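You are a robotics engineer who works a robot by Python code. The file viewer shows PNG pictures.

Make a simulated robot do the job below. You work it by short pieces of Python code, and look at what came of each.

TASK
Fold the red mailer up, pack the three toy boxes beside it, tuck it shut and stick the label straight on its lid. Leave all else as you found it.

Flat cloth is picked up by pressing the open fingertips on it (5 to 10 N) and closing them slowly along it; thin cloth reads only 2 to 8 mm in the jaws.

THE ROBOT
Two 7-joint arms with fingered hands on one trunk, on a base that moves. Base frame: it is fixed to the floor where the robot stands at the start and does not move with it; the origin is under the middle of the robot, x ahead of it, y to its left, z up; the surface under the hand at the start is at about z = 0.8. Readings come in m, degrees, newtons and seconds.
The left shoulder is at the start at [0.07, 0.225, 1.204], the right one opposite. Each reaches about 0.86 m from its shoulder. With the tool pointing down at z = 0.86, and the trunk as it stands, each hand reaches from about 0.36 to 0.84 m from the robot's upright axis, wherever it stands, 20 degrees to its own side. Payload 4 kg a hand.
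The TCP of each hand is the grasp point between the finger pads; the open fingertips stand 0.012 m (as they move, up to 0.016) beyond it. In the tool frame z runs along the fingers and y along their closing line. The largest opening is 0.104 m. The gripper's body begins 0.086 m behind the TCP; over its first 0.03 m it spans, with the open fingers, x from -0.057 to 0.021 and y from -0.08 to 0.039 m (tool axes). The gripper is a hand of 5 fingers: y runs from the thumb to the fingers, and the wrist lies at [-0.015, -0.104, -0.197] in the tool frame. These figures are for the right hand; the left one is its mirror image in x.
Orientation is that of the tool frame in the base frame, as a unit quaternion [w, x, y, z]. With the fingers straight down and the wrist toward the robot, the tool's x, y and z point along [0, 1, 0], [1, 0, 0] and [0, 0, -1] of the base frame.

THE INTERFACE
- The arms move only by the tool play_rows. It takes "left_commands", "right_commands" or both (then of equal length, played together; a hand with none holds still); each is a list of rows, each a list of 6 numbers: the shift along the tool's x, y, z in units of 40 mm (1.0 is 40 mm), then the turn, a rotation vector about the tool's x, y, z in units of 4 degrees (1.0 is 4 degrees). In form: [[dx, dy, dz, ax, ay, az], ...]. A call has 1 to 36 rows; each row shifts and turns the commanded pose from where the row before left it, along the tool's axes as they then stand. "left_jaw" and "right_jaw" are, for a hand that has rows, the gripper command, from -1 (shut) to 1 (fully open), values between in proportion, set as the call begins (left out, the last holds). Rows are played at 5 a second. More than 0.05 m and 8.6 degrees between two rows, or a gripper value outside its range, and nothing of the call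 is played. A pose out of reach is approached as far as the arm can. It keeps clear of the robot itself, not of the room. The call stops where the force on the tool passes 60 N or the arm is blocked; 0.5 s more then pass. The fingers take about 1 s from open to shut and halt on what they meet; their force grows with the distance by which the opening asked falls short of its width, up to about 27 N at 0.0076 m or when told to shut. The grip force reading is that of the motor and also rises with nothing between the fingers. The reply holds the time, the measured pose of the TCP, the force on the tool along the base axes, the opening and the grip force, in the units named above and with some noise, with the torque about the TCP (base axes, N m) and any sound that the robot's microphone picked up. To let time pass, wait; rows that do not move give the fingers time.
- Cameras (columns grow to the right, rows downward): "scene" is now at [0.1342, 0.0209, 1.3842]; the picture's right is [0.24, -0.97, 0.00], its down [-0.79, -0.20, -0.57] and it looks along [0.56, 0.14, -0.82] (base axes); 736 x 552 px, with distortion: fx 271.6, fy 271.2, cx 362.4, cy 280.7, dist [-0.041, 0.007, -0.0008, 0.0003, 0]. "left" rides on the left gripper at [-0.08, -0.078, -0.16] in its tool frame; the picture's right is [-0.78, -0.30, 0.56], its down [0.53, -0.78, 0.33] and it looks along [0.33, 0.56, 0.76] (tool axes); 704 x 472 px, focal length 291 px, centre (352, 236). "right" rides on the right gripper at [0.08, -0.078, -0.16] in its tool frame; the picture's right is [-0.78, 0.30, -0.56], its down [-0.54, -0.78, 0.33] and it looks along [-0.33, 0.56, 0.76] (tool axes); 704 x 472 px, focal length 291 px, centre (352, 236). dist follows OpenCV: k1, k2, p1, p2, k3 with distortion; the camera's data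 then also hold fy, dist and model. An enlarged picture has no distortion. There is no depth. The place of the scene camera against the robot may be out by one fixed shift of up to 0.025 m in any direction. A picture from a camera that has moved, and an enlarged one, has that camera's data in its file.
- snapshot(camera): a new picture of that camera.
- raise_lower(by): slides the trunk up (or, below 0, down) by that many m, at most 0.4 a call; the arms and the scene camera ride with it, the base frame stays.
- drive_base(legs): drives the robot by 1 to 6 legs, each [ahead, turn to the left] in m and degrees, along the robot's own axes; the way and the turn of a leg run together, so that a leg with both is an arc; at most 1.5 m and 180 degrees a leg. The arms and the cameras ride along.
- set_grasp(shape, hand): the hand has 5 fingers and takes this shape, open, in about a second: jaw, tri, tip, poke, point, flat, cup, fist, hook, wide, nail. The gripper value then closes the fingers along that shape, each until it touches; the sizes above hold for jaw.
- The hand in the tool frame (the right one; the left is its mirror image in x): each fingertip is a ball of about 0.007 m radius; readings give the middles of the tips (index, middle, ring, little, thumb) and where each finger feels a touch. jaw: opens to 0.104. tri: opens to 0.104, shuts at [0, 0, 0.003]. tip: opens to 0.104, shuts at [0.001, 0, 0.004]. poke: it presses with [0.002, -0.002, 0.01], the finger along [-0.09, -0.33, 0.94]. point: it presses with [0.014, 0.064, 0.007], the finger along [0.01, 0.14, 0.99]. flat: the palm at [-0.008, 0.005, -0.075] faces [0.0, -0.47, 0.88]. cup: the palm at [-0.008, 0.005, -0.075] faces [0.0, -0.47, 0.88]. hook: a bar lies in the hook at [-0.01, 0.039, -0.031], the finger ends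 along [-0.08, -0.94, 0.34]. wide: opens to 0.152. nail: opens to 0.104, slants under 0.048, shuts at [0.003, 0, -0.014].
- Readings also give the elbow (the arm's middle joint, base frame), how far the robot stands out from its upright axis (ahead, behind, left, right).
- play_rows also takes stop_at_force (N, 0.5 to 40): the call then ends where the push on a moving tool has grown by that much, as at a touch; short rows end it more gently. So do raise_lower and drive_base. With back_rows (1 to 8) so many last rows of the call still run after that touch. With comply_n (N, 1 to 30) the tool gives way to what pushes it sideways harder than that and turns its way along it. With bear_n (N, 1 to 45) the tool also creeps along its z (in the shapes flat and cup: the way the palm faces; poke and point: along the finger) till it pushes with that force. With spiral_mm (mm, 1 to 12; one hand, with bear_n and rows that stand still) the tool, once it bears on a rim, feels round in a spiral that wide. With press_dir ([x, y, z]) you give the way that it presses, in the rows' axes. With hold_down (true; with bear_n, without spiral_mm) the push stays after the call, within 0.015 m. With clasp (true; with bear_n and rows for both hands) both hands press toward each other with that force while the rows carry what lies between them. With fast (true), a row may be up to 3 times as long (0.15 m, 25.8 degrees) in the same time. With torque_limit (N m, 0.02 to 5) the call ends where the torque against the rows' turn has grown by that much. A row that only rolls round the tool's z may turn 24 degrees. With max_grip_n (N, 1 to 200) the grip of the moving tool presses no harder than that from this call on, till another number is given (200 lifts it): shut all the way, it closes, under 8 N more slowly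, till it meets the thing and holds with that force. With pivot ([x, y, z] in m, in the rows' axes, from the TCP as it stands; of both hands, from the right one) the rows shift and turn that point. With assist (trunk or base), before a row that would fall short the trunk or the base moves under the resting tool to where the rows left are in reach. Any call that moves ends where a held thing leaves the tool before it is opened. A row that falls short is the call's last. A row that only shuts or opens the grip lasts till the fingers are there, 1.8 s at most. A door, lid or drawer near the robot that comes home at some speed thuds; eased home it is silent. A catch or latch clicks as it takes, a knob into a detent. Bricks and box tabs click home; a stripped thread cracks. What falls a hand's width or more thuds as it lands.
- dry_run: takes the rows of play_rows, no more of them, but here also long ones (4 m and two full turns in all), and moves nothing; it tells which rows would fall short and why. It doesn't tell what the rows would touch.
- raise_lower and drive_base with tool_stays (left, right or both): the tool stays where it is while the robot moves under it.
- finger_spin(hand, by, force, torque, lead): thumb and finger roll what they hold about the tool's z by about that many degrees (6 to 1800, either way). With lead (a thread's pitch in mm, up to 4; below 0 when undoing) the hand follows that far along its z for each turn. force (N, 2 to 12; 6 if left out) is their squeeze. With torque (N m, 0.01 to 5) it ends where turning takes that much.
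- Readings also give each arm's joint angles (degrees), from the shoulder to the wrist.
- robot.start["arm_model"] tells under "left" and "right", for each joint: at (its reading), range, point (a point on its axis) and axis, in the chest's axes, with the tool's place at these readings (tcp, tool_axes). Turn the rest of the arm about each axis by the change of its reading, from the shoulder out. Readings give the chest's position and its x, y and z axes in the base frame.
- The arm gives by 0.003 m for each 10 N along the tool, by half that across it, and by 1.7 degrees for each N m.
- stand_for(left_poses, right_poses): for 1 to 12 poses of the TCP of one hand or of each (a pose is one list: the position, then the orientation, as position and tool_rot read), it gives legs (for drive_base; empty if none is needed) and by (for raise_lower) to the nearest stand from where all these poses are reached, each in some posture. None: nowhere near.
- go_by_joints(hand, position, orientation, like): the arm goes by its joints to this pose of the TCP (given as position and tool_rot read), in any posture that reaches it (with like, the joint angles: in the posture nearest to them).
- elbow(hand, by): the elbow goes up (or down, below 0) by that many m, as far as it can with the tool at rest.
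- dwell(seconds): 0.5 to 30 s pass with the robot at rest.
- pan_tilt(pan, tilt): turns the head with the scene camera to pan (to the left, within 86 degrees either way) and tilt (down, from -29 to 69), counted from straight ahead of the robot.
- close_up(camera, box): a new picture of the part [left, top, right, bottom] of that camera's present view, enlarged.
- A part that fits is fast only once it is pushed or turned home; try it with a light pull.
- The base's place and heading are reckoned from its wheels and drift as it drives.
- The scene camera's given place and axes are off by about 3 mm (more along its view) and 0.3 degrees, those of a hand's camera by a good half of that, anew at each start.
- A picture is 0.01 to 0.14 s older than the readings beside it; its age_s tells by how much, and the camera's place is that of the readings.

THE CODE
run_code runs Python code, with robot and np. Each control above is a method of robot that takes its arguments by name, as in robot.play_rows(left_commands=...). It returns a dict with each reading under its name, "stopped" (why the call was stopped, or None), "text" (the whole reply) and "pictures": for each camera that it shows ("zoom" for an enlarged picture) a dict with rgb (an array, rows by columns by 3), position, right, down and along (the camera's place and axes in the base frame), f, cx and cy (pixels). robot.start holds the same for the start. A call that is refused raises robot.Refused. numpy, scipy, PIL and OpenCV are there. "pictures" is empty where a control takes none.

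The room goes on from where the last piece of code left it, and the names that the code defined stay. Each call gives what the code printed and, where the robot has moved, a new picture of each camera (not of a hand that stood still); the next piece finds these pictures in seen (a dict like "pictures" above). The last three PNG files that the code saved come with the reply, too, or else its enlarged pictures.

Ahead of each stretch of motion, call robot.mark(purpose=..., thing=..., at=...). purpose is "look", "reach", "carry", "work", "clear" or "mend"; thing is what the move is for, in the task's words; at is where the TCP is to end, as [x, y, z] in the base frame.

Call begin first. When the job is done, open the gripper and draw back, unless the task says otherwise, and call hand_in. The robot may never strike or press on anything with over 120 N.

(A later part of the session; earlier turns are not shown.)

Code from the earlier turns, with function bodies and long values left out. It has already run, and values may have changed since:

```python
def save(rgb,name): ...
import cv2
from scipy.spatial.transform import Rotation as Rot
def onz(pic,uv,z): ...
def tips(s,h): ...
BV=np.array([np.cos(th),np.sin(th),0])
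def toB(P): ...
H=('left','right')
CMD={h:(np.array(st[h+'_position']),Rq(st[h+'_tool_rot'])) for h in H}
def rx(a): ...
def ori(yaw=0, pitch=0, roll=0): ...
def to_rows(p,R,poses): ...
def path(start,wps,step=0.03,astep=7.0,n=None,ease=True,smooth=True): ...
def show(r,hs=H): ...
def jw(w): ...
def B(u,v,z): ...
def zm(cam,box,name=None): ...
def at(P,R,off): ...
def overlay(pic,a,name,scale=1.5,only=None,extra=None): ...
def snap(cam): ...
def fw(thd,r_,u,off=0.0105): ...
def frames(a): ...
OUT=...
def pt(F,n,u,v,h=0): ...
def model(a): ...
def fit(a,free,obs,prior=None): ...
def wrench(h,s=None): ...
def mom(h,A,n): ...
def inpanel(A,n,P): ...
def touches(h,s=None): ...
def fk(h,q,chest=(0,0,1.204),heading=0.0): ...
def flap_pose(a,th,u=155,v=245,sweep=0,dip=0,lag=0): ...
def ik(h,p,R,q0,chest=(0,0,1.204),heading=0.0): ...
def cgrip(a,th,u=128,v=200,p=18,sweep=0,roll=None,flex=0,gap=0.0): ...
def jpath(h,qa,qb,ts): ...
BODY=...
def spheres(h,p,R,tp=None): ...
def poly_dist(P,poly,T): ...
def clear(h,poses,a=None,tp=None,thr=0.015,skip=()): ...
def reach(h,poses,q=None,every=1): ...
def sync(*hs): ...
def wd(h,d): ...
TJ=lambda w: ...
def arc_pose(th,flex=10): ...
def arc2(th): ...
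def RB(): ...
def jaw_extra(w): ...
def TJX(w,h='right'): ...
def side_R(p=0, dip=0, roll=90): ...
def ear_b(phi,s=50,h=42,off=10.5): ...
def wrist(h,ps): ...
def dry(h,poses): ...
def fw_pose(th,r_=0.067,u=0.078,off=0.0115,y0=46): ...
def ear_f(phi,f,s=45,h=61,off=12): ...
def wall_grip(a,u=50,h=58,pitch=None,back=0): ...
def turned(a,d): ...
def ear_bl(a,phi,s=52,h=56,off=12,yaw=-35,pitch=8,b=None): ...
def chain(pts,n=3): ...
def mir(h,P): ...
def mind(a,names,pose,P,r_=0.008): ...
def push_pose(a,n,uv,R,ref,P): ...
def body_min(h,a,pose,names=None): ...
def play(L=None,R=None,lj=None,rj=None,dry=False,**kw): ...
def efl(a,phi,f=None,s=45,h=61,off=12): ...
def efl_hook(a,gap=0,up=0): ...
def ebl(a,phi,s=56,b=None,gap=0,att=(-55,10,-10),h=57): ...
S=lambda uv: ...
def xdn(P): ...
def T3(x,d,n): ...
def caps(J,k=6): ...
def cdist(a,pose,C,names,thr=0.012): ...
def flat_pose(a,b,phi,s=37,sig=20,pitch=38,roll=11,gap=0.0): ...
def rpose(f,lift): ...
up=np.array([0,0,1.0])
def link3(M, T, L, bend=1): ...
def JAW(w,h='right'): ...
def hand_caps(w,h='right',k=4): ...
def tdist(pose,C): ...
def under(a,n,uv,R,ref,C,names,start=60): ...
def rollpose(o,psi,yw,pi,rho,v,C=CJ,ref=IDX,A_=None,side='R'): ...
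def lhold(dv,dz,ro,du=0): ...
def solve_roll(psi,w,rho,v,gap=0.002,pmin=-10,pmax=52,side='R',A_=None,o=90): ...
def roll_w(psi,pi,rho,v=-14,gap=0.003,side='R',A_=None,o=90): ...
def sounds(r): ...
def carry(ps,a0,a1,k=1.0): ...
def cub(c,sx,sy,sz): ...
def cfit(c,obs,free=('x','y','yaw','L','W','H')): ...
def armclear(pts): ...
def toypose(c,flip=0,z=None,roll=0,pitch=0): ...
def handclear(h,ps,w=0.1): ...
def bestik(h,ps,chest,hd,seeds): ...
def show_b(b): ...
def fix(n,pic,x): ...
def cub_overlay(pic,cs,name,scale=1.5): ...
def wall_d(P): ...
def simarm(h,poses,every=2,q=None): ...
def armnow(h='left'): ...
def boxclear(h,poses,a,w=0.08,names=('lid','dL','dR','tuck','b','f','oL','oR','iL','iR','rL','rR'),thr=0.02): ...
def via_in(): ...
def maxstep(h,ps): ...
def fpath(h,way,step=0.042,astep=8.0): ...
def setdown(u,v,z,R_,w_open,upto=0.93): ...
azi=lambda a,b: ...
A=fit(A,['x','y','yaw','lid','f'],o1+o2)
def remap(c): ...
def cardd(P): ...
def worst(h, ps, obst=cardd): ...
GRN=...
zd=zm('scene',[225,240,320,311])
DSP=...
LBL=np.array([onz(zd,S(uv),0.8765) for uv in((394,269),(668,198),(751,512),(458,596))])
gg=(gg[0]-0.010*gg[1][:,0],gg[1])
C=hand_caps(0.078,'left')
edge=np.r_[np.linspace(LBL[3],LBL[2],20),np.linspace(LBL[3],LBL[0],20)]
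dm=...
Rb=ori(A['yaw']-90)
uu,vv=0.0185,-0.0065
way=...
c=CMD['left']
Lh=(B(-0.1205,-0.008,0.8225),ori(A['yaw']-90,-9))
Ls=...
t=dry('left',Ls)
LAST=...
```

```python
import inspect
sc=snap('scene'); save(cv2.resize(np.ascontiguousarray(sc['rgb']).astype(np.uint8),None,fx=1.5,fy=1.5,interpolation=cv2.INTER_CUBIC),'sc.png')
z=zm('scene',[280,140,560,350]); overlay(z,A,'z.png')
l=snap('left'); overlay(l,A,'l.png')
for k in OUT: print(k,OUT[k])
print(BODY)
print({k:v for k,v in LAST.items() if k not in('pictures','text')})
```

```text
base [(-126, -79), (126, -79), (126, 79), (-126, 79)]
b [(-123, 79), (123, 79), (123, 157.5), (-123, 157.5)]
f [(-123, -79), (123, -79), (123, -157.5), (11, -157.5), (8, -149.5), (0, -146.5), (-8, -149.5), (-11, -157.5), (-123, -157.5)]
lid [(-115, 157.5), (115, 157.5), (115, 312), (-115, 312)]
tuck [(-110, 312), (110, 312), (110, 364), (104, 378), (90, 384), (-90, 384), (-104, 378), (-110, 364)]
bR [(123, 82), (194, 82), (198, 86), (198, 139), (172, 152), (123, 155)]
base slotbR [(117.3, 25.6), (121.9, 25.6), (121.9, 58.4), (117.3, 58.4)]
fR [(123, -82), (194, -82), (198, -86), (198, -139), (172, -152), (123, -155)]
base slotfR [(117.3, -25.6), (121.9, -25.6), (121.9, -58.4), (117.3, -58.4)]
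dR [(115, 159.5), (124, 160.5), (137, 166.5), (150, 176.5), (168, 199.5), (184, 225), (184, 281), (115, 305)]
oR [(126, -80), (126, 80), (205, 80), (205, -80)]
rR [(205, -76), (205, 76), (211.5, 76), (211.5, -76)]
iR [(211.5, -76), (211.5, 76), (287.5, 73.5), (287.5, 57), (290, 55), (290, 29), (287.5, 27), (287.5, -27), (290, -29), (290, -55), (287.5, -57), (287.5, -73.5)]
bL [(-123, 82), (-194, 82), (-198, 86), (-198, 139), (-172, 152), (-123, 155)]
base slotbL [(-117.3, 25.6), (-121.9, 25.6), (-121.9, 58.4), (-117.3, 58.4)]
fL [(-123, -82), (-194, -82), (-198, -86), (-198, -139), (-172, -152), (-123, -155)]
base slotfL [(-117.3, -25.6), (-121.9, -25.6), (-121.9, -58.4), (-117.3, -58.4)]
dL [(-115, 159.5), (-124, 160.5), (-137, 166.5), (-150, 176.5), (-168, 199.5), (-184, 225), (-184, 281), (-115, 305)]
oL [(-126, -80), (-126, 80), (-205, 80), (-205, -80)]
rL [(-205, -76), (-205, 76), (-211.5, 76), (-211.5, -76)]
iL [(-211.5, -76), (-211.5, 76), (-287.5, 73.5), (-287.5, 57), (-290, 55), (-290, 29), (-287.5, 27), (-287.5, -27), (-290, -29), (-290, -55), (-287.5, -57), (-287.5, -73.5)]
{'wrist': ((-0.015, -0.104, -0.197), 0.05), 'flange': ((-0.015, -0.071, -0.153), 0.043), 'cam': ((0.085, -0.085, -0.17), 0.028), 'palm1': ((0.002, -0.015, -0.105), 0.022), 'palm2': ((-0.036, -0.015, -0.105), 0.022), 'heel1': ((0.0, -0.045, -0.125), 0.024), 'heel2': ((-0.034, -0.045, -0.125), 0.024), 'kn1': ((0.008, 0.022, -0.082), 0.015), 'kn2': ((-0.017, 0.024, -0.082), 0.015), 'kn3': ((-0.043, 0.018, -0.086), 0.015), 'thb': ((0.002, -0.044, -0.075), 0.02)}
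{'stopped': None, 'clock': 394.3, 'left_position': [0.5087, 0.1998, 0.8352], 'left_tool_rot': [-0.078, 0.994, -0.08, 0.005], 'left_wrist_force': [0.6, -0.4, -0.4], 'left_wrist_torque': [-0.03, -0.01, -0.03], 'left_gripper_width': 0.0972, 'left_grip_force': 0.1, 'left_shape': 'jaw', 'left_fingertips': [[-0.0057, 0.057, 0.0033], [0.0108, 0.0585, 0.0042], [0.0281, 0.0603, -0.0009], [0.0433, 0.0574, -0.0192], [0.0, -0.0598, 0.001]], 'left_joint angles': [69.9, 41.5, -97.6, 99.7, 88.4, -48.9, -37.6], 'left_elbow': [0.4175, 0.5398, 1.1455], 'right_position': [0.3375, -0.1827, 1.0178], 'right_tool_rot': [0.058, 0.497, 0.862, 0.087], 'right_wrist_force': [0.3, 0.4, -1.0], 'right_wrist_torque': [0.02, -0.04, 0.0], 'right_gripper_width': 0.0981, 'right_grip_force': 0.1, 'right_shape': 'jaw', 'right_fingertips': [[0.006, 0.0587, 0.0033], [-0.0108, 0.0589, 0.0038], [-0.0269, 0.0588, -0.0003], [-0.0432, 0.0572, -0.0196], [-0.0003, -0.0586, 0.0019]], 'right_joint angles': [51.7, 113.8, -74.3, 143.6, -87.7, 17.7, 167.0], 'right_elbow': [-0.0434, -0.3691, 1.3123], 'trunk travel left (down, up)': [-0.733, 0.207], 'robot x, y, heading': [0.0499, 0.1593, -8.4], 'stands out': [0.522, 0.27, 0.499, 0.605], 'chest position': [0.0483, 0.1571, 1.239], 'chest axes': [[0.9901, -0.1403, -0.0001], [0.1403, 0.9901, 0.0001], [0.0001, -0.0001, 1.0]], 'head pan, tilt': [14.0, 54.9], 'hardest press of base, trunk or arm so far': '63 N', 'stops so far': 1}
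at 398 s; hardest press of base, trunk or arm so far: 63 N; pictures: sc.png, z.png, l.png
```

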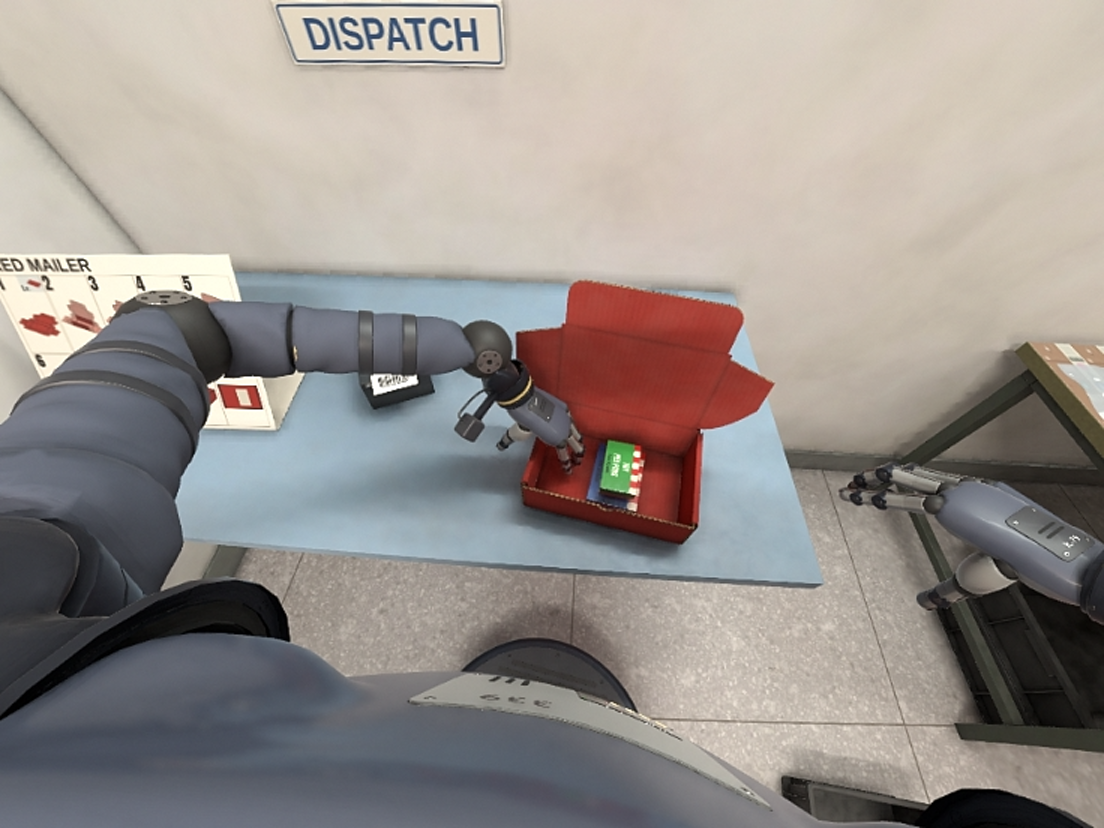

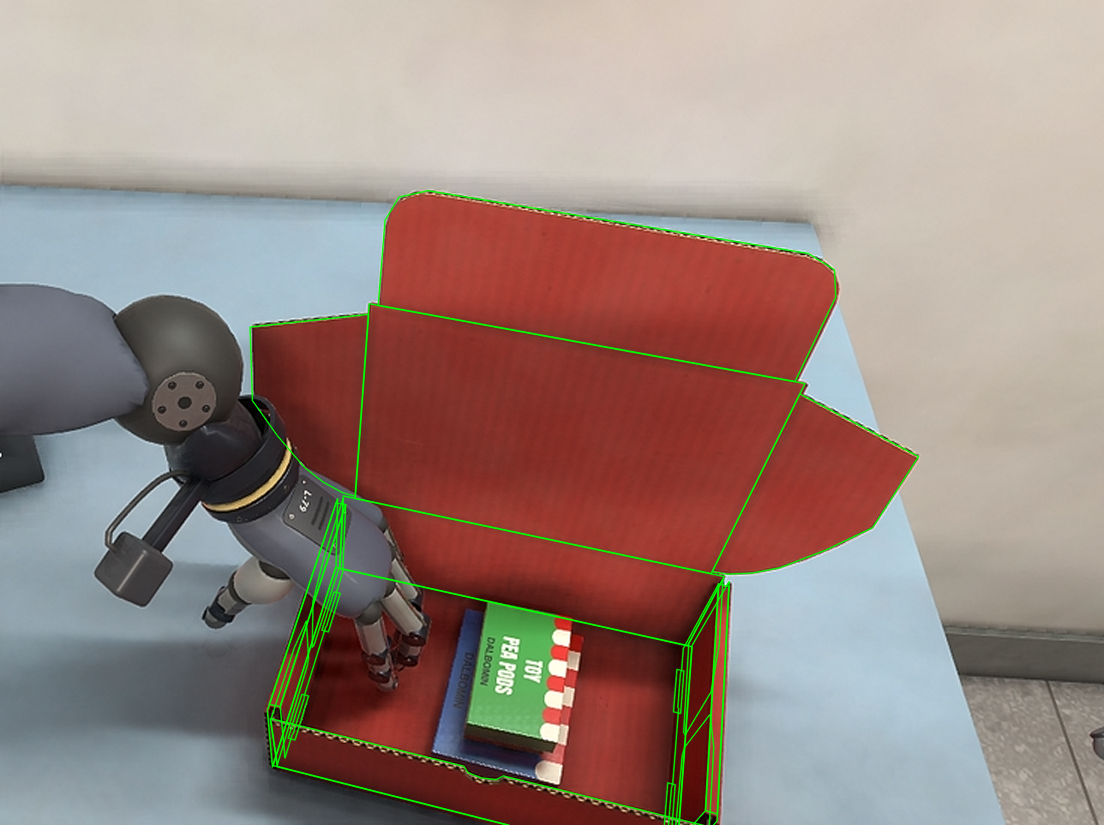

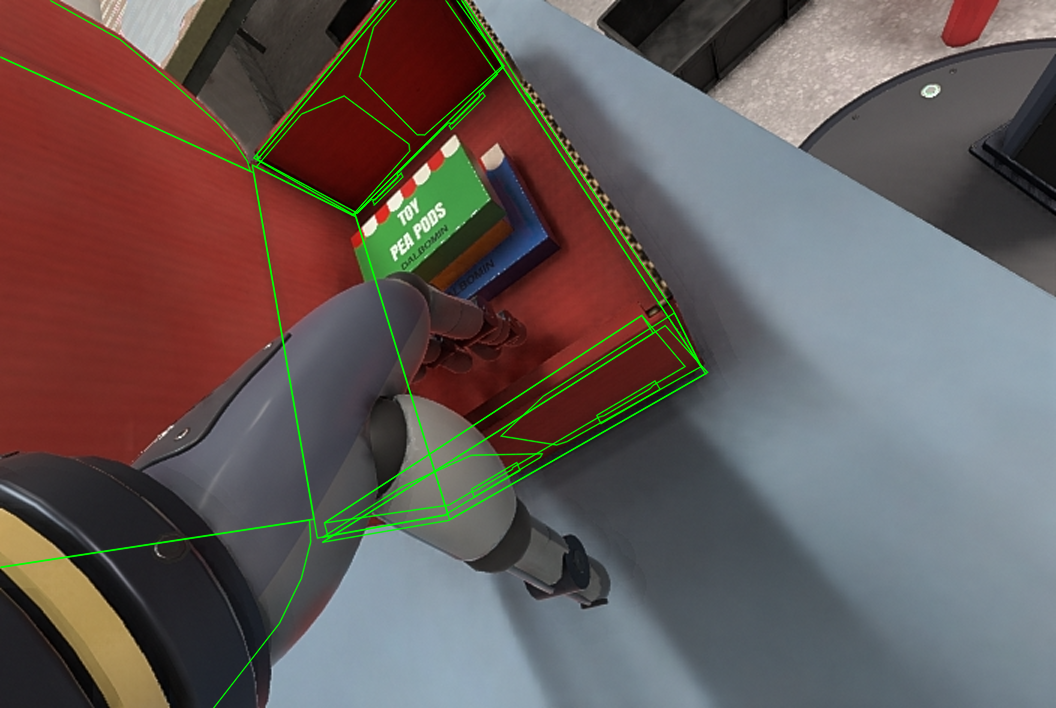

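```python
def axes(a,n):
    F=frames(a); return F[n][:3,:3]
def tuckpose(a,u,r,lead):
    F=frames(a); M=F['tuck'][:3,:3]; y=-M[:,2]; z=-M[:,1]; R=np.c_[np.cross(y,z),y,z]@rx(-lead)
    P=pt(F,'tuck',u,312+r,-1.5)
    return at(P,R,np.array([0,0,0.003]))
def flappose(a,h,d,v,psi,m1=0,m2=0):
    n='dR' if h=='right' else 'dL'; s=1 if h=='right' else -1
    F=frames(a); P=pt(F,n,s*(115+d),157.5+v,-1.5)
    a2=dict(a); a2[n]=a.get(n,0)+m1; F2=frames(a2); M=F2[n][:3,:3]; ev=F2['lid'][:3,1]; ed=M[:,1]; y=-M[:,2]
    z=-(np.cos(np.radians(psi))*ed+np.sin(np.radians(psi))*ev); R=np.c_[np.cross(y,z),y,z]@rx(-m2)
    return at(P,R,np.array([0,0,0.003]))
lid_abs=lambda a:a['b']+a['lid']-90
A0=dict(A,dR=0,dL=0,tuck=0)
print('lid abs',lid_abs(A0))
hd=LAST['robot x, y, heading'][2]; CH=LAST['chest position']
q=np.array([36,24,-27,107,21,-94,31.])
for t,ld in((0,10),(0,20),(20,25),(45,22),(70,12),(92,3)):
    a=dict(A0,tuck=t); ps=tuckpose(a,40,54,ld); q,e,ea,pts=ik('right',*ps,q,CH,hd)
    print(t,np.round(toB(ps[0]),3),round(e*1000,1),np.round(q),'wrist',np.round(toB(wrist('right',ps)),3),'elbow',np.round(pts[3],2),cdist(a,ps,hand_caps(0.003,'right'),['lid','dR','b','f','oR','rR'],0.03))
for psi in(20,35,45):
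  print('psi',psi)
  for h in H:
    q=np.array([36,24,-27,107,21,-94,31.]) if h=='right' else np.array(LAST['left_joint angles'])
    for ph,la,m1,m2,dp in((0,-5,0,0,0),(0,-5,20,0,0),(45,-3,10,0,0),(94,5,0,-20,0),(94,25,0,-20,5),(94,45,0,-20,10)):
        a=dict(A0,tuck=46,dR=ph,dL=ph,lid=la+90-A0['b']); ps=flappose(a,h,50,113,psi+dp,m1,m2); q,e,ea,pts=ik(h,*ps,q,CH,hd)
        print(h,ph,la,np.round(toB(ps[0]),3),round(e*1000,1),np.round(q),'wrist',np.round(toB(wrist(h,ps)),3),'elbow',np.round(pts[3],2),worst(h,ps)[0] if h=='left' else '',cdist(a,ps,hand_caps(0.003,h),['lid','tuck','b','f','oR','rR','oL','rL'],0.02))
```

```text
lid abs -5.2534743011547675
0 [0.04  0.104 1.092] 0.1 [  75.   25.  -66.  110.   41. -100.   69.] wrist [ 0.055 -0.016  1.28 ] elbow [ 0.36 -0.24  1.17] {}
0 [0.04  0.103 1.092] 0.0 [ 87.  30. -84. 116.  38. -91.  84.] wrist [ 0.055 -0.047  1.256] elbow [ 0.35 -0.27  1.23] {}
20 [0.04  0.083 1.09 ] 0.0 [  87.   30. -101.  129.    5.  -99.  100.] wrist [ 0.055 -0.123  1.175] elbow [ 0.36 -0.26  1.22] {}
45 [0.04  0.062 1.079] 0.0 [ 54.  31. -90. 128. -45. -96.  84.] wrist [ 0.055 -0.161  1.081] elbow [ 0.3  -0.26  1.07] {}
70 [0.04  0.046 1.06 ] 0.0 [ 40.  30. -87. 120. -73. -88.  90.] wrist [ 0.055 -0.169  1.004] elbow [ 0.25 -0.25  1.01] {}
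92 [0.04  0.041 1.04 ] 0.0 [ 31.  28. -83. 108. -93. -85. 101.] wrist [ 0.055 -0.157  0.937] elbow [ 0.22 -0.24  0.98] {}
psi 20
left 0 -5 [-0.168  0.095  0.995] 0.0 [ 32.  57. -46. 100. 113. -26.  26.] wrist [-0.358 -0.004  1.057] elbow [0.3  0.62 1.08] 0.222 {}
left 0 -5 [-0.168  0.094  0.995] 0.0 [ 14.  50. -27. 115.  43. -29.  88.] wrist [-0.311 -0.064  1.062] elbow [0.25 0.6  1.03] 0.266 {}
left 45 -3 [-0.153  0.053  0.997] 0.0 [ -7.  11. -20. 133. -23. -58. 107.] wrist [-0.177 -0.16   1.062] elbow [0.14 0.43 0.91] 0.259 {}
left 94 5 [-0.114  0.021  0.99 ] 0.0 [-11.   0. -36. 126. -65. -66. 138.] wrist [-0.069 -0.193  1.033] elbow [0.1  0.37 0.91] 0.267 {}
left 94 25 [-0.114 -0.012  0.963] 1.3 [-19.   6. -38. 117. -90. -58. 170.] wrist [-0.069 -0.231  0.949] elbow [0.06 0.41 0.92] 0.272 {}
left 94 45 [-0.114 -0.035  0.925] 49.8 [ -9.  16. -54. 116. -90. -76. 170.] wrist [-0.07  -0.242  0.855] elbow [0.13 0.45 0.92] 0.287 {'ring/oL': np.float64(6.9), 'ring/rL': np.float64(5.7), 'lit/oL': np.float64(-7.0), 'lit/f': np.float64(19.7), 'lit/rL': np.float64(-4.9), 'thb/f': np.float64(19.4), 'palm2/f': np.float64(18.7)}
right 0 -5 [0.168 0.095 0.995] 0.0 [ 13.  20.   8. 100.  76. -70.  29.] wrist [ 0.358 -0.004  1.057] elbow [ 0.15 -0.21  0.94]  {}
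right 0 -5 [0.168 0.094 0.995] 0.0 [  3.  16.   8. 116.  52. -59.  48.] wrist [ 0.311 -0.064  1.062] elbow [ 0.11 -0.17  0.92]  {}
right 45 -3 [0.153 0.053 0.997] 0.0 [-11.   6. -12. 134. -18. -55.  98.] wrist [ 0.177 -0.16   1.062] elbow [ 0.04 -0.1   0.91]  {}
right 94 5 [0.114 0.021 0.99 ] 0.0 [-13.   1. -32. 128. -64. -64. 137.] wrist [ 0.069 -0.193  1.033] elbow [ 0.03 -0.06  0.91]  {}
right 94 25 [ 0.114 -0.012  0.963] 2.2 [-22.   6. -34. 120. -90. -55. 170.] wrist [ 0.069 -0.231  0.949] elbow [-0.02 -0.08  0.93]  {}
right 94 45 [ 0.114 -0.035  0.925] 51.3 [-12.  17. -49. 118. -90. -74. 170.] wrist [ 0.07  -0.242  0.855] elbow [ 0.02 -0.15  0.92]  {'ring/oR': np.float64(6.9), 'ring/rR': np.float64(5.7), 'lit/oR': np.float64(-7.0), 'lit/f': np.float64(19.7), 'lit/rR': np.float64(-4.9), 'thb/f': np.float64(19.4), 'palm2/f': np.float64(18.7)}
psi 35
left 0 -5 [-0.167  0.095  0.996] 0.0 [ 65.  64. -82. 104.  97. -21.  47.] wrist [-0.337  0.     1.105] elbow [0.34 0.63 1.17] 0.243 {}
left 0 -5 [-0.167  0.094  0.996] 0.0 [ 51.  63. -69. 118.  33. -34. 113.] wrist [-0.291 -0.052  1.11 ] elbow [0.32 0.63 1.14] 0.276 {}
left 45 -3 [-0.153  0.053  0.998] 0.0 [ 17.  32. -39. 134. -12. -88. 120.] wrist [-0.165 -0.14   1.109] elbow [0.27 0.52 0.97] 0.255 {}
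left 94 5 [-0.114  0.021  0.991] 0.0 [ -2.  -1. -37. 130. -51. -87. 122.] wrist [-0.07  -0.175  1.089] elbow [0.15 0.35 0.91] 0.266 {}
left 94 25 [-0.114 -0.012  0.963] 0.0 [-20.   0. -36. 126. -71. -60. 144.] wrist [-0.071 -0.227  1.007] elbow [0.05 0.37 0.92] 0.267 {}
left 94 45 [-0.114 -0.035  0.926] 14.7 [-23.   6. -37. 118. -90. -56. 170.] wrist [-0.072 -0.254  0.913] elbow [0.04 0.41 0.93] 0.276 {'ring/oL': np.float64(6.7), 'ring/rL': np.float64(5.0), 'lit/oL': np.float64(-6.6), 'lit/rL': np.float64(-7.2)}
right 0 -5 [0.167 0.095 0.996] 0.0 [ 17.  27.   0. 105.  67. -72.  35.] wrist [0.337 0.    1.105] elbow [ 0.17 -0.24  0.96]  {}
right 0 -5 [0.167 0.094 0.996] 0.0 [ 10.  25.  -1. 119.  42. -68.  59.] wrist [ 0.291 -0.052  1.11 ] elbow [ 0.13 -0.22  0.95]  {}
right 45 -3 [0.153 0.053 0.998] 0.0 [  0.   9. -16. 136. -17. -79.  90.] wrist [ 0.165 -0.14   1.109] elbow [ 0.1  -0.12  0.91]  {}
right 94 5 [0.114 0.021 0.991] 0.0 [ -4.  -1. -33. 132. -50. -85. 120.] wrist [ 0.07  -0.175  1.089] elbow [ 0.08 -0.06  0.91]  {}
right 94 25 [ 0.114 -0.012  0.963] 0.0 [-22.   1. -32. 128. -70. -58. 143.] wrist [ 0.071 -0.227  1.007] elbow [-0.02 -0.05  0.93]  {}
right 94 45 [ 0.114 -0.035  0.926] 15.7 [-26.   5. -33. 120. -90. -52. 170.] wrist [ 0.072 -0.254  0.913] elbow [-0.05 -0.07  0.94]  {'ring/oR': np.float64(6.7), 'ring/rR': np.float64(5.0), 'lit/oR': np.float64(-6.6), 'lit/rR': np.float64(-7.2)}
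psi 45
left 0 -5 [-0.167  0.095  0.996] 0.0 [ 64.  62. -76. 107.  79. -33.  59.] wrist [-0.317  0.003  1.133] elbow [0.35 0.62 1.17] 0.255 {}
left 0 -5 [-0.167  0.094  0.996] 0.0 [ 51.  59. -63. 119.  41. -49. 101.] wrist [-0.272 -0.043  1.137] elbow [0.34 0.62 1.13] 0.271 {}
left 45 -3 [-0.153  0.054  0.998] 0.0 [  29.   33.  -46.  132.   -2. -100.  119.] wrist [-0.153 -0.122  1.136] elbow [0.32 0.52 1.  ] 0.252 {}
left 94 5 [-0.114  0.022  0.991] 0.0 [  3.  -7. -33. 130. -46. -97. 111.] wrist [-0.072 -0.155  1.122] elbow [0.17 0.32 0.91] 0.267 {}
left 94 25 [-0.114 -0.012  0.964] 0.0 [-14.   1. -38. 131. -59. -74. 132.] wrist [-0.073 -0.216  1.045] elbow [0.09 0.38 0.91] 0.266 {}
left 94 45 [-0.114 -0.035  0.926] 0.0 [-27.   1. -33. 120. -85. -50. 163.] wrist [-0.074 -0.253  0.952] elbow [0.01 0.38 0.94] 0.271 {'ring/oL': np.float64(7.4), 'ring/rL': np.float64(5.4), 'lit/oL': np.float64(-4.5), 'lit/rL': np.float64(-6.6), 'lit/f': np.float64(18.7)}
right 0 -5 [0.167 0.095 0.996] 0.0 [ 21.  31.  -5. 108.  60. -75.  38.] wrist [0.317 0.003 1.133] elbow [ 0.18 -0.26  0.98]  {}
right 0 -5 [0.167 0.094 0.996] 0.0 [ 17.  34. -12. 119.  39. -72.  67.] wrist [ 0.272 -0.043  1.137] elbow [ 0.16 -0.27  0.98]  {}
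right 45 -3 [0.153 0.054 0.998] 0.0 [  7.   3. -15. 134. -19. -92.  79.] wrist [ 0.153 -0.122  1.136] elbow [ 0.14 -0.1   0.91]  {}
right 94 5 [0.114 0.022 0.991] 0.0 [  1.  -6. -30. 133. -45. -96. 109.] wrist [ 0.072 -0.155  1.122] elbow [ 0.11 -0.03  0.91]  {}
right 94 25 [ 0.114 -0.012  0.964] 0.0 [-16.   2. -34. 133. -57. -73. 131.] wrist [ 0.073 -0.216  1.045] elbow [ 0.01 -0.07  0.92]  {}
right 94 45 [ 0.114 -0.035  0.926] 0.0 [-30.   0. -29. 122. -85. -48. 163.] wrist [ 0.074 -0.253  0.952] elbow [-0.06 -0.05  0.94]  {'ring/oR': np.float64(7.4), 'ring/rR': np.float64(5.4), 'lit/oR': np.float64(-4.5), 'lit/rR': np.float64(-6.6), 'lit/f': np.float64(18.7)}
at 398 s; hardest press of base, trunk or arm so far: 63 N; pictures: none, as the robot has not moved
```

```python
def flapstate(ph,la,tk=46): return dict(A0,tuck=tk,dR=ph,dL=ph,lid=la+90-A0['b'])
def seq(h,psi=40,dp=28,m2=-20,d=48,v=115):
    o=[]
    for ph,la,m1,mm,pp in((0,-5,0,0,0),(0,-5,20,0,0),(25,-4,18,0,0),(50,-3,8,0,0),(75,0,0,m2/2,0),(94,5,0,m2,0),(94,18,0,m2,dp/3),(94,32,0,m2,2*dp/3),(94,47,0,m2,dp)):
        o.append(flappose(flapstate(ph,la),h,d,v,psi+pp,m1,mm))
    return o
Ls=[(B(-0.13,-0.02,0.95),CMD['left'][1]),(B(-0.24,0.03,1.02),seq('left')[0][1])]+seq('left')
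Rs=[tuckpose(A0,40,100,15),(B(0.24,0.03,1.02),seq('right')[0][1])]+seq('right')
r=robot.dry_run(left_commands=to_rows(*CMD['left'],Ls),right_commands=to_rows(*CMD['right'],Rs)); print(r['text'])
for h in H: print([np.round(toB(wrist(h,p_)),3) for p_ in seq(h)[-4:]])
Ts=[tuckpose(A0,40,100,15)]+[tuckpose(dict(A0,tuck=t),40,54,ld) for t,ld in((0,10),(0,20),(20,25),(45,22),(70,12),(92,3))]
r=robot.dry_run(right_commands=to_rows(*CMD['right'],Ts)); print(r['text'])
a=flapstate(94,47)
for h in H: print(cdist(a,seq(h)[-1],hand_caps(0.003,h),['lid','tuck','b','f','oR','rR','oL','rL','dR','dL'],0.03))
```

```text
right hand would fall short: row 1, 2, 3, 4, 5, 6, 7, 8, 9, 10, 11 (row 1: joint 4, 7 at its end (1 is at the shoulder); short by 0.344 m and 38.0 degrees; another posture of the arm reaches the last pose; with assist the robot looks for a place from which the rows are in reach)
left fingertips at the last pose, as now bent (base frame): [[0.507, 0.245, 0.921], [0.503, 0.246, 0.905], [0.494, 0.249, 0.89], [0.471, 0.255, 0.882], [0.454, 0.142, 0.936]]
right fingertips at the last pose, as now bent (base frame): [[0.453, -0.086, 0.92], [0.449, -0.085, 0.904], [0.44, -0.083, 0.89], [0.416, -0.083, 0.882], [0.436, 0.029, 0.935]]
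[array([-0.071, -0.164,  1.108]), array([-0.073, -0.194,  1.08 ]), array([-0.075, -0.223,  1.042]), array([-0.077, -0.246,  0.992])]
[array([ 0.071, -0.164,  1.108]), array([ 0.073, -0.194,  1.08 ]), array([ 0.075, -0.223,  1.042]), array([ 0.077, -0.246,  0.992])]
right hand would fall short: row 1, 2, 3, 4, 5, 6, 7 (row 1: joint 4, 7 at its end (1 is at the shoulder); short by 0.344 m and 38.0 degrees; another posture of the arm reaches the last pose; with assist the robot looks for a place from which the rows are in reach)
right fingertips at the last pose, as now bent (base frame): [[0.533, 0.037, 1.098], [0.531, 0.02, 1.099], [0.525, 0.005, 1.099], [0.504, -0.008, 1.097], [0.531, 0.032, 0.981]]
{'idx/dL': np.float64(-0.5), 'mid/oL': np.float64(22.5), 'mid/rL': np.float64(20.1), 'mid/dL': np.float64(-0.9), 'ring/oL': np.float64(7.9), 'ring/rL': np.float64(5.5), 'ring/dL': np.float64(2.6), 'lit/f': np.float64(14.1), 'lit/oL': np.float64(-1.1), 'lit/rL': np.float64(-3.0), 'lit/dL': np.float64(20.3), 'thb/tuck': np.float64(10.6), 'thb/dL': np.float64(-0.9), 'palm1/tuck': np.float64(28.7)}
{'idx/dR': np.float64(-0.5), 'mid/oR': np.float64(22.5), 'mid/rR': np.float64(20.1), 'mid/dR': np.float64(-0.9), 'ring/oR': np.float64(7.9), 'ring/rR': np.float64(5.5), 'ring/dR': np.float64(2.6), 'lit/f': np.float64(14.1), 'lit/oR': np.float64(-1.1), 'lit/rR': np.float64(-3.0), 'lit/dR': np.float64(20.3), 'thb/tuck': np.float64(10.6), 'thb/dR': np.float64(-0.9), 'palm1/tuck': np.float64(28.7)}
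at 401 s; hardest press of base, trunk or arm so far: 63 N; pictures: scene
```

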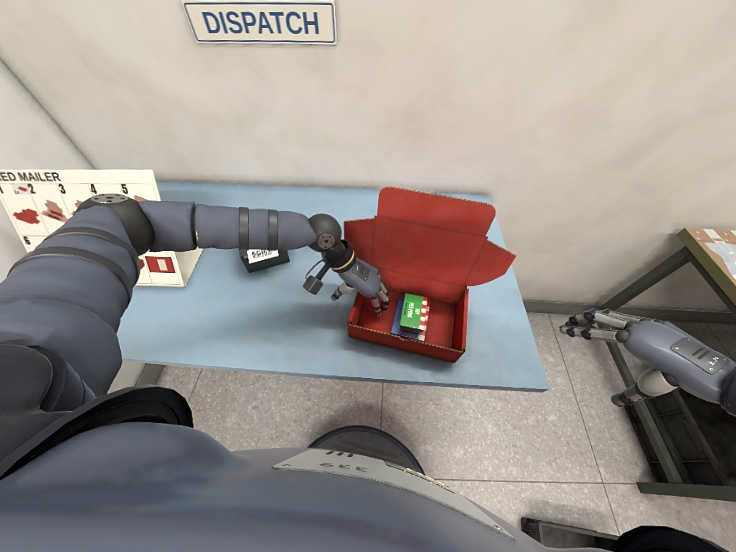

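```python
q0=np.array(LAST['right_joint angles'])
def jsim(h,q0,q1,a,n=12):
    C=hand_caps(0.1,h,2)
    for t in np.linspace(0,1,n+1):
        pp,RR,pts,axs=fk(h,q0+(q1-q0)*t,CH,hd)
        P=np.array([pp+RR@c for _,c,_ in C])
        print(round(t,2),np.round(toB(pp),3),'minz',round(P[:,2].min(),3),'elbow',np.round(pts[3],2),cdist(a,(pp,RR),C,['lid','tuck','dR','f','oR'],0.06))
pre=tuckpose(A0,45,125,18); print(toB(pre[0]))
for qq in ([36,24,-27,107,21,-94,31.],[90,40,-90,110,40,-90,90]):
    q1,e,ea,pts=ik('right',*pre,qq,CH,hd); print(np.round(q1),e,np.round(pts[3],2))
jsim('right',q0,q1,A0)
```

```text
[0.045  0.1099 1.1625]
[  83.   26.  -65.  112.   42. -101.   70.] 5.507117970521665e-05 [ 0.37 -0.25  1.21]
[111.  30. -97. 112.  59. -81.  87.] 3.066968482360607e-07 [ 0.34 -0.26  1.34]
0.0 [ 0.285 -0.116  1.018] minz 1.004 elbow [-0.05 -0.37  1.31] {}
0.08 [ 0.244 -0.072  1.052] minz 1.025 elbow [-0.02 -0.38  1.29] {}
0.17 [ 0.214 -0.03   1.092] minz 1.056 elbow [ 0.01 -0.4   1.26] {}
0.25 [0.194 0.011 1.132] minz 1.089 elbow [ 0.04 -0.4   1.24] {}
0.33 [0.18  0.049 1.165] minz 1.12 elbow [ 0.08 -0.41  1.23] {}
0.42 [0.168 0.085 1.19 ] minz 1.144 elbow [ 0.12 -0.4   1.22] {}
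0.5 [0.155 0.117 1.204] minz 1.16 elbow [ 0.16 -0.4   1.22] {}
0.58 [0.138 0.142 1.209] minz 1.167 elbow [ 0.2  -0.39  1.23] {}
0.67 [0.117 0.159 1.205] minz 1.167 elbow [ 0.23 -0.37  1.24] {'thb/tuck': np.float64(53.7)}
0.75 [0.094 0.164 1.195] minz 1.162 elbow [ 0.27 -0.35  1.26] {'thb/tuck': np.float64(47.1)}
0.83 [0.073 0.158 1.183] minz 1.155 elbow [ 0.3  -0.33  1.29] {'thb/tuck': np.float64(38.6)}
0.92 [0.056 0.139 1.171] minz 1.149 elbow [ 0.32 -0.3   1.31] {'thb/tuck': np.float64(37.2)}
1.0 [0.045 0.11  1.162] minz 1.148 elbow [ 0.34 -0.26  1.34] {'thb/tuck': np.float64(56.6)}
at 401 s; hardest press of base, trunk or arm so far: 63 N; pictures: none, as the robot has not moved
```

```python
q1,e,ea,pts=ik('right',*pre,[85,32,-75,112,40,-95,78.],CH,hd); print(np.round(q1))
C=hand_caps(0.1,'right',2); worstc=1
for t in np.linspace(0,1,25):
    pp,RR,_,_=fk('right',q0+(q1-q0)*t,CH,hd); o=cdist(A0,(pp,RR),C,['lid','tuck','dR','f','oR'],0.08)
    if o: worstc=min(worstc,min(o.values())/1000)
print('least clearance',worstc)
assert worstc>0.025
def quat(R): x,y,z,w=Rot.from_matrix(R).as_quat(); return [float(w),float(x),float(y),float(z)]
robot.mark(purpose='reach',thing='tuck flap of the red mailer',at=[float(x) for x in tuckpose(A0,45,54,12)[0]])
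r=robot.set_grasp(shape='tri',hand='right'); LAST=r; print(r['right_fingertips'],r['right_gripper_width'])
r=robot.go_by_joints(hand='right',position=[float(x) for x in pre[0]],orientation=quat(pre[1]),like=[float(x) for x in q1]); LAST=r
CMD['right']=pre; show(r); print(r['right_joint angles'],r['right_elbow'],r['chest position'])
```

```text
[104.  31. -89. 112.  55. -86.  83.]
least clearance 0.0362
[[0.0083, 0.0579, 0.0028], [-0.0088, 0.0586, 0.0037], [-0.025, -0.0073, -0.0522], [-0.0373, -0.0095, -0.0561], [-0.0003, -0.0586, 0.0019]] 0.0967
t 406.4 stopped: None
  left [0.5067 0.1999 0.8352] err [-2.   0.1  0. ] 0.0 F [0.2, 0.2, -1.4] w 0.0972 g 0.1
  right [0.5972 0.0157 1.1606] err [-0.5 -0.2 -1.9] 0.2 F [0.2, 0.3, -0.5] w 0.0968 g 0.0
[103.5, 31.3, -88.6, 112.5, 54.3, -86.7, 82.9] [0.3442, -0.2673, 1.3063] [0.0483, 0.1571, 1.2395]
at 407 s; hardest press of base, trunk or arm so far: 63 N; pictures: scene, right
```

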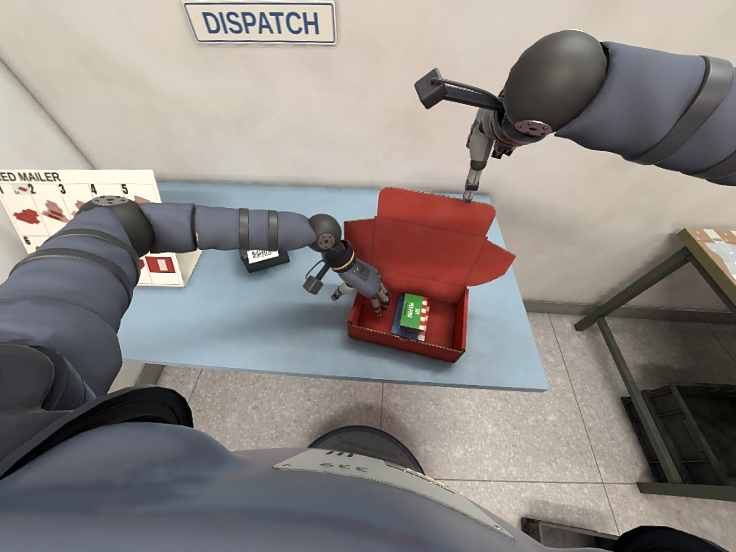

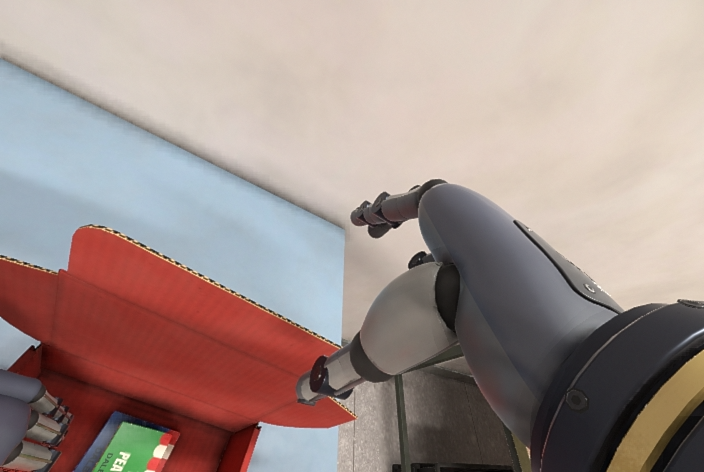

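```python
rp=snap('right'); overlay(rp,A0,'r.png')
rz_=zm('right',[0,200,400,468]); overlay(rz_,A0,'rz.png',only=['tuck','lid','dR','dL'])
Ts=[tuckpose(dict(A0,tuck=t),45,54,ld) for t,ld in((0,12),(0,20),(20,25),(45,22),(70,14),(92,5))]
Rs=Ts+[(Ts[-1][0]-0.06*BV+0.04*up,Ts[-1][1]),(B(0.24,0.03,1.04),seq('right')[0][1])]+seq('right')
Ls=[CMD['left']]*6+[(B(-0.13,-0.02,0.95),CMD['left'][1]),(B(-0.24,0.03,1.02),seq('left')[0][1])]+seq('left')
r=robot.dry_run(left_commands=to_rows(*CMD['left'],Ls),right_commands=to_rows(*CMD['right'],Rs)); print(r['text'])
```

```text
right hand would fall short: row 8, 14 (row 8: joint 4 at its end (1 is at the shoulder); short by 0.126 m and 65.0 degrees; another posture of the arm reaches the last pose; with assist the robot looks for a place from which the rows are in reach)
left fingertips at the last pose, as now bent (base frame): [[0.507, 0.245, 0.921], [0.503, 0.246, 0.905], [0.494, 0.249, 0.89], [0.471, 0.255, 0.882], [0.454, 0.142, 0.936]]
right fingertips at the last pose, as now bent (base frame): [[0.456, -0.087, 0.923], [0.45, -0.085, 0.906], [0.382, -0.029, 0.921], [0.371, -0.027, 0.913], [0.437, 0.029, 0.935]]
at 410 s; hardest press of base, trunk or arm so far: 63 N; pictures: scene, r.png, rz.png
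```

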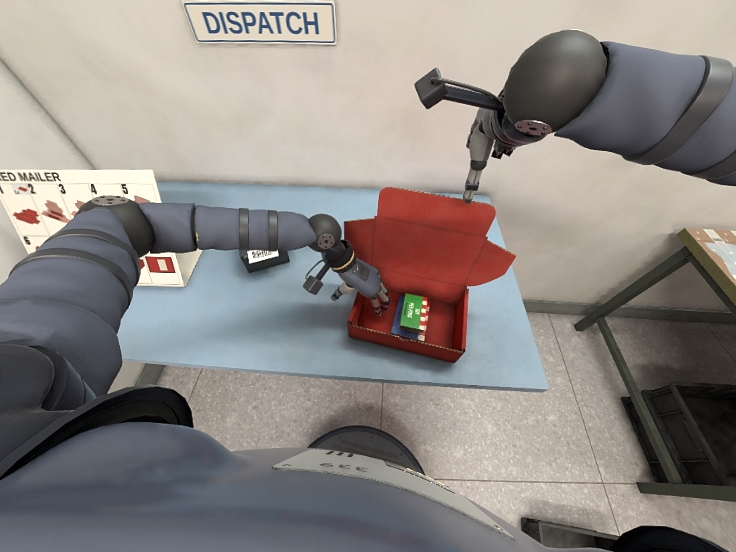

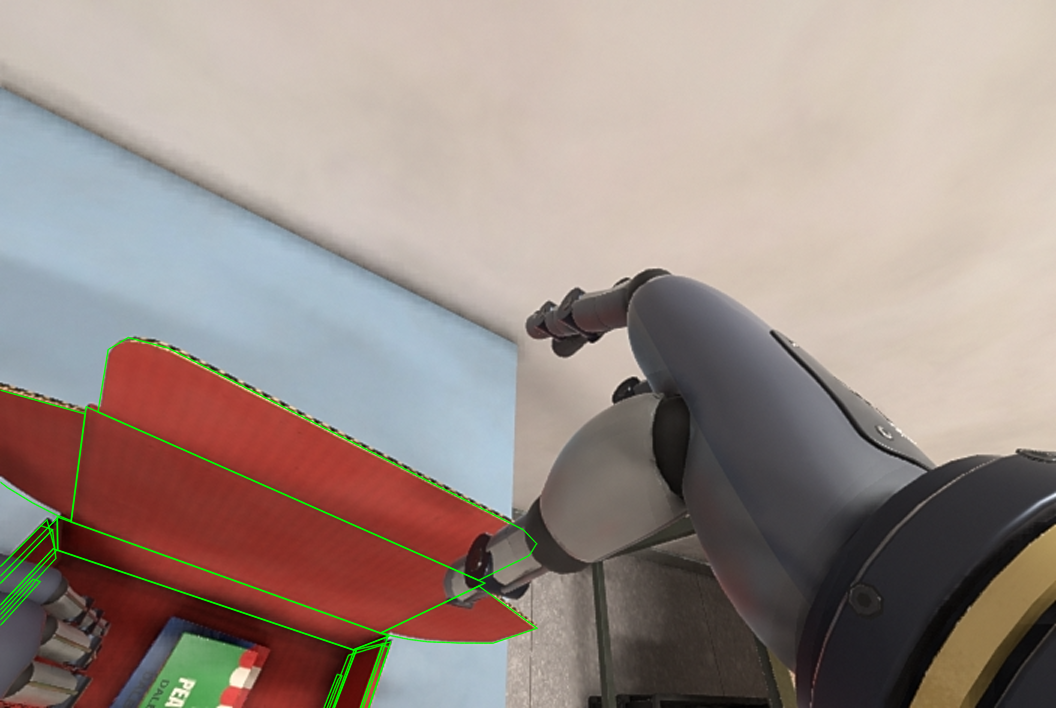

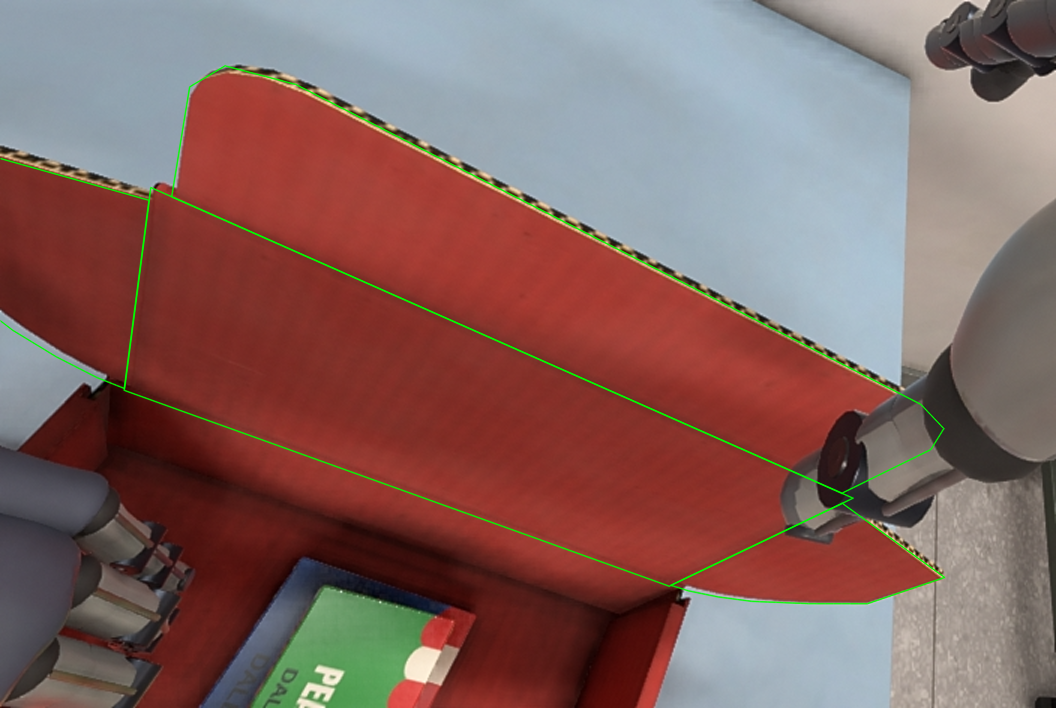

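```python
robot.mark(purpose='reach',thing='tuck flap of the red mailer, other hand holding the base',at=[float(x) for x in Ts[0][0]])
Lp=(B(-0.1205,-0.008,0.8150),Lh[1])
pr=path(CMD['right'],[Ts[0]],0.018,7); pl=path(CMD['left'],[Lp],n=len(pr))
r=play(L=pl,R=pr,rj=jw(0.04))
print(np.round([toB(t) for t in tips(LAST,'left')],4))
```

```text
t 412.7 stopped: None
  left [0.5093 0.1969 0.8231] err [ 1.5 -1.2  8.1] 1.6 F [-1.6, 4.1, 14.2] w 0.0963 g 0.0
  right [0.5919 0.017  1.0917] err [ 0.3  0.2 -0.1] 0.3 F [0.5, -0.2, -0.3] w 0.0393 g 0.0
  | left_touch: [-, [0.0081, 0.0602, 0.0109], -, -, -]
[[-0.0635 -0.0122  0.8123]
 [-0.0629  0.0048  0.8114]
 [-0.0595  0.0215  0.8164]
 [-0.06    0.0365  0.8351]
 [-0.179  -0.0062  0.83  ]]
at 413 s; hardest press of base, trunk or arm so far: 63 N; pictures: scene, right, left
```

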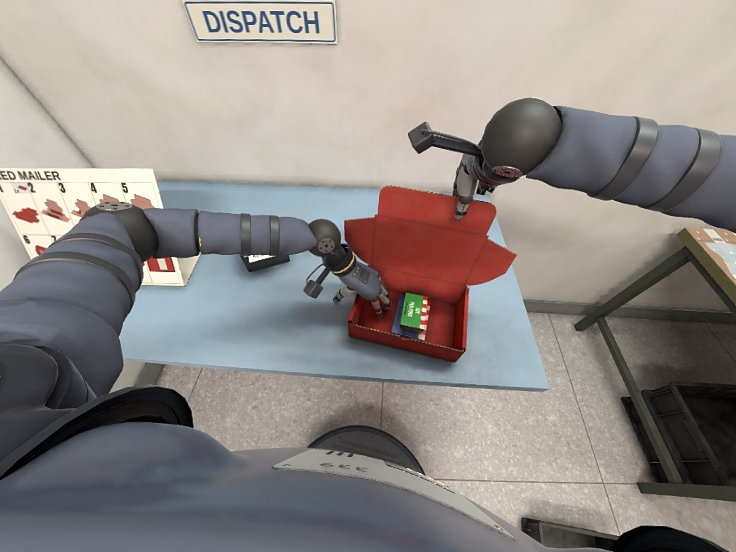

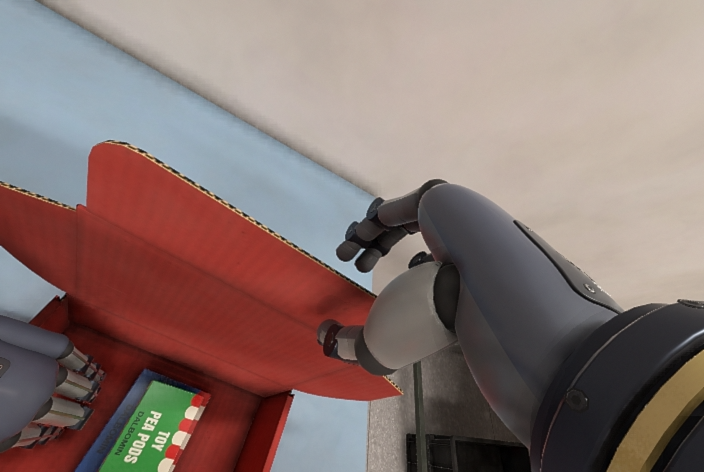

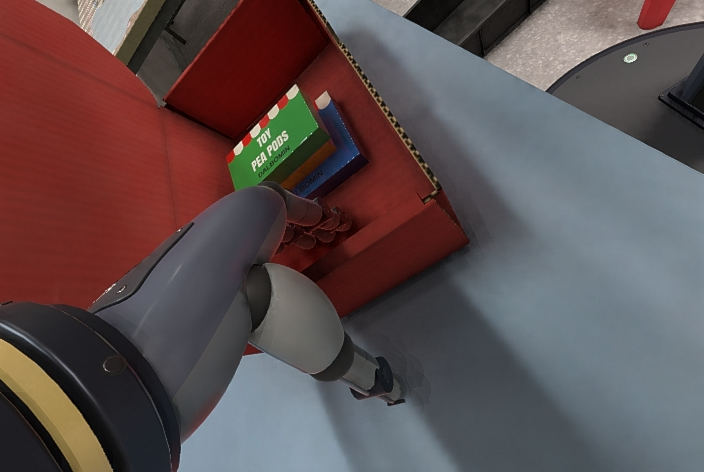

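```python
robot.mark(purpose='work',thing='crease the tuck flap of the red mailer',at=[float(x) for x in Ts[-1][0]])
r=play(R=[CMD['right']],rj=-1,max_grip_n=22)
print(r['right_fingertips'],touches('right'))
tk=lambda t:tuckpose(dict(A0,tuck=t),45,54,np.interp(t,[0,10,25,45,70,92],[12,22,25,22,14,5]))
ps=[tk(t) for t in (2,5,9,14,20,26,32,38,44,48)]
print(maxstep('right',ps))
r=play(R=ps)
print(r['right_fingertips'],r['right_wrist_torque'])
a=dict(A0,tuck=48); overlay(zm('scene',[280,140,560,350]),a,'z.png',only=['tuck','lid','dR','dL','f']); overlay(snap('right'),a,'r.png',only=['tuck','lid','dR','dL'])
```

```text
t 414.8 stopped: None
  left [0.5087 0.1971 0.8218] err [ 0.9 -1.   6.8] 1.6 F [-1.0, 4.5, 13.5] w 0.0976 g 0.0
  right [0.5919 0.0171 1.0912] err [ 0.3  0.3 -0.6] 0.1 F [-0.4, 0.4, 0.3] w 0.0 g 21.9
  | left_mean force: [-1.09, 5.32, 14.84]
  | left_touch: [-, [0.0078, 0.0646, 0.0104], -, -, -]
  | right_mean force: [-0.09, 0.14, 0.07]
  | right_touch: [[0.0094, 0.0016, 0.0029], [-0.0096, 0.0024, 0.0027], -, -, [0.0001, -0.0019, 0.0038]]
[[0.0094, 0.006, 0.0041], [-0.0089, 0.0052, 0.0043], [-0.0248, -0.007, -0.0568], [-0.0354, -0.0081, -0.0641], [-0.0004, -0.007, 0.0033]] [array([0.5953, 0.0261, 1.0885]), array([0.593 , 0.0072, 1.0888]), None, None, array([0.5905, 0.0174, 1.0872])]
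(np.float64(0.005998045559221021), np.float64(8.0))
t 417.4 stopped: None
  left [0.509  0.1927 0.8218] err [ 1.2 -5.4  6.8] 1.7 F [2.2, -4.1, 10.6] w 0.0972 g 0.0
  right [0.5456 0.0249 1.0807] err [-2.3  1.   3.5] 0.3 F [-1.9, -0.3, 5.3] w 0.0 g 21.6
  | left_touch: [-, [0.0071, 0.0624, 0.0115], -, -, -]
  | right_touch: [[0.0081, 0.0106, -0.01], [-0.0091, 0.004, 0.0017], -, -, [-0.0007, -0.0013, 0.0043]]
[[0.0068, 0.0068, 0.0044], [-0.0088, 0.0074, 0.005], [-0.025, -0.0039, -0.0666], [-0.0376, -0.0057, -0.0705], [-0.0006, -0.0057, 0.0025]] [0.0, 0.19, -0.04]
at 418 s; hardest press of base, trunk or arm so far: 63 N; pictures: scene, right, left, z.png, r.png
```

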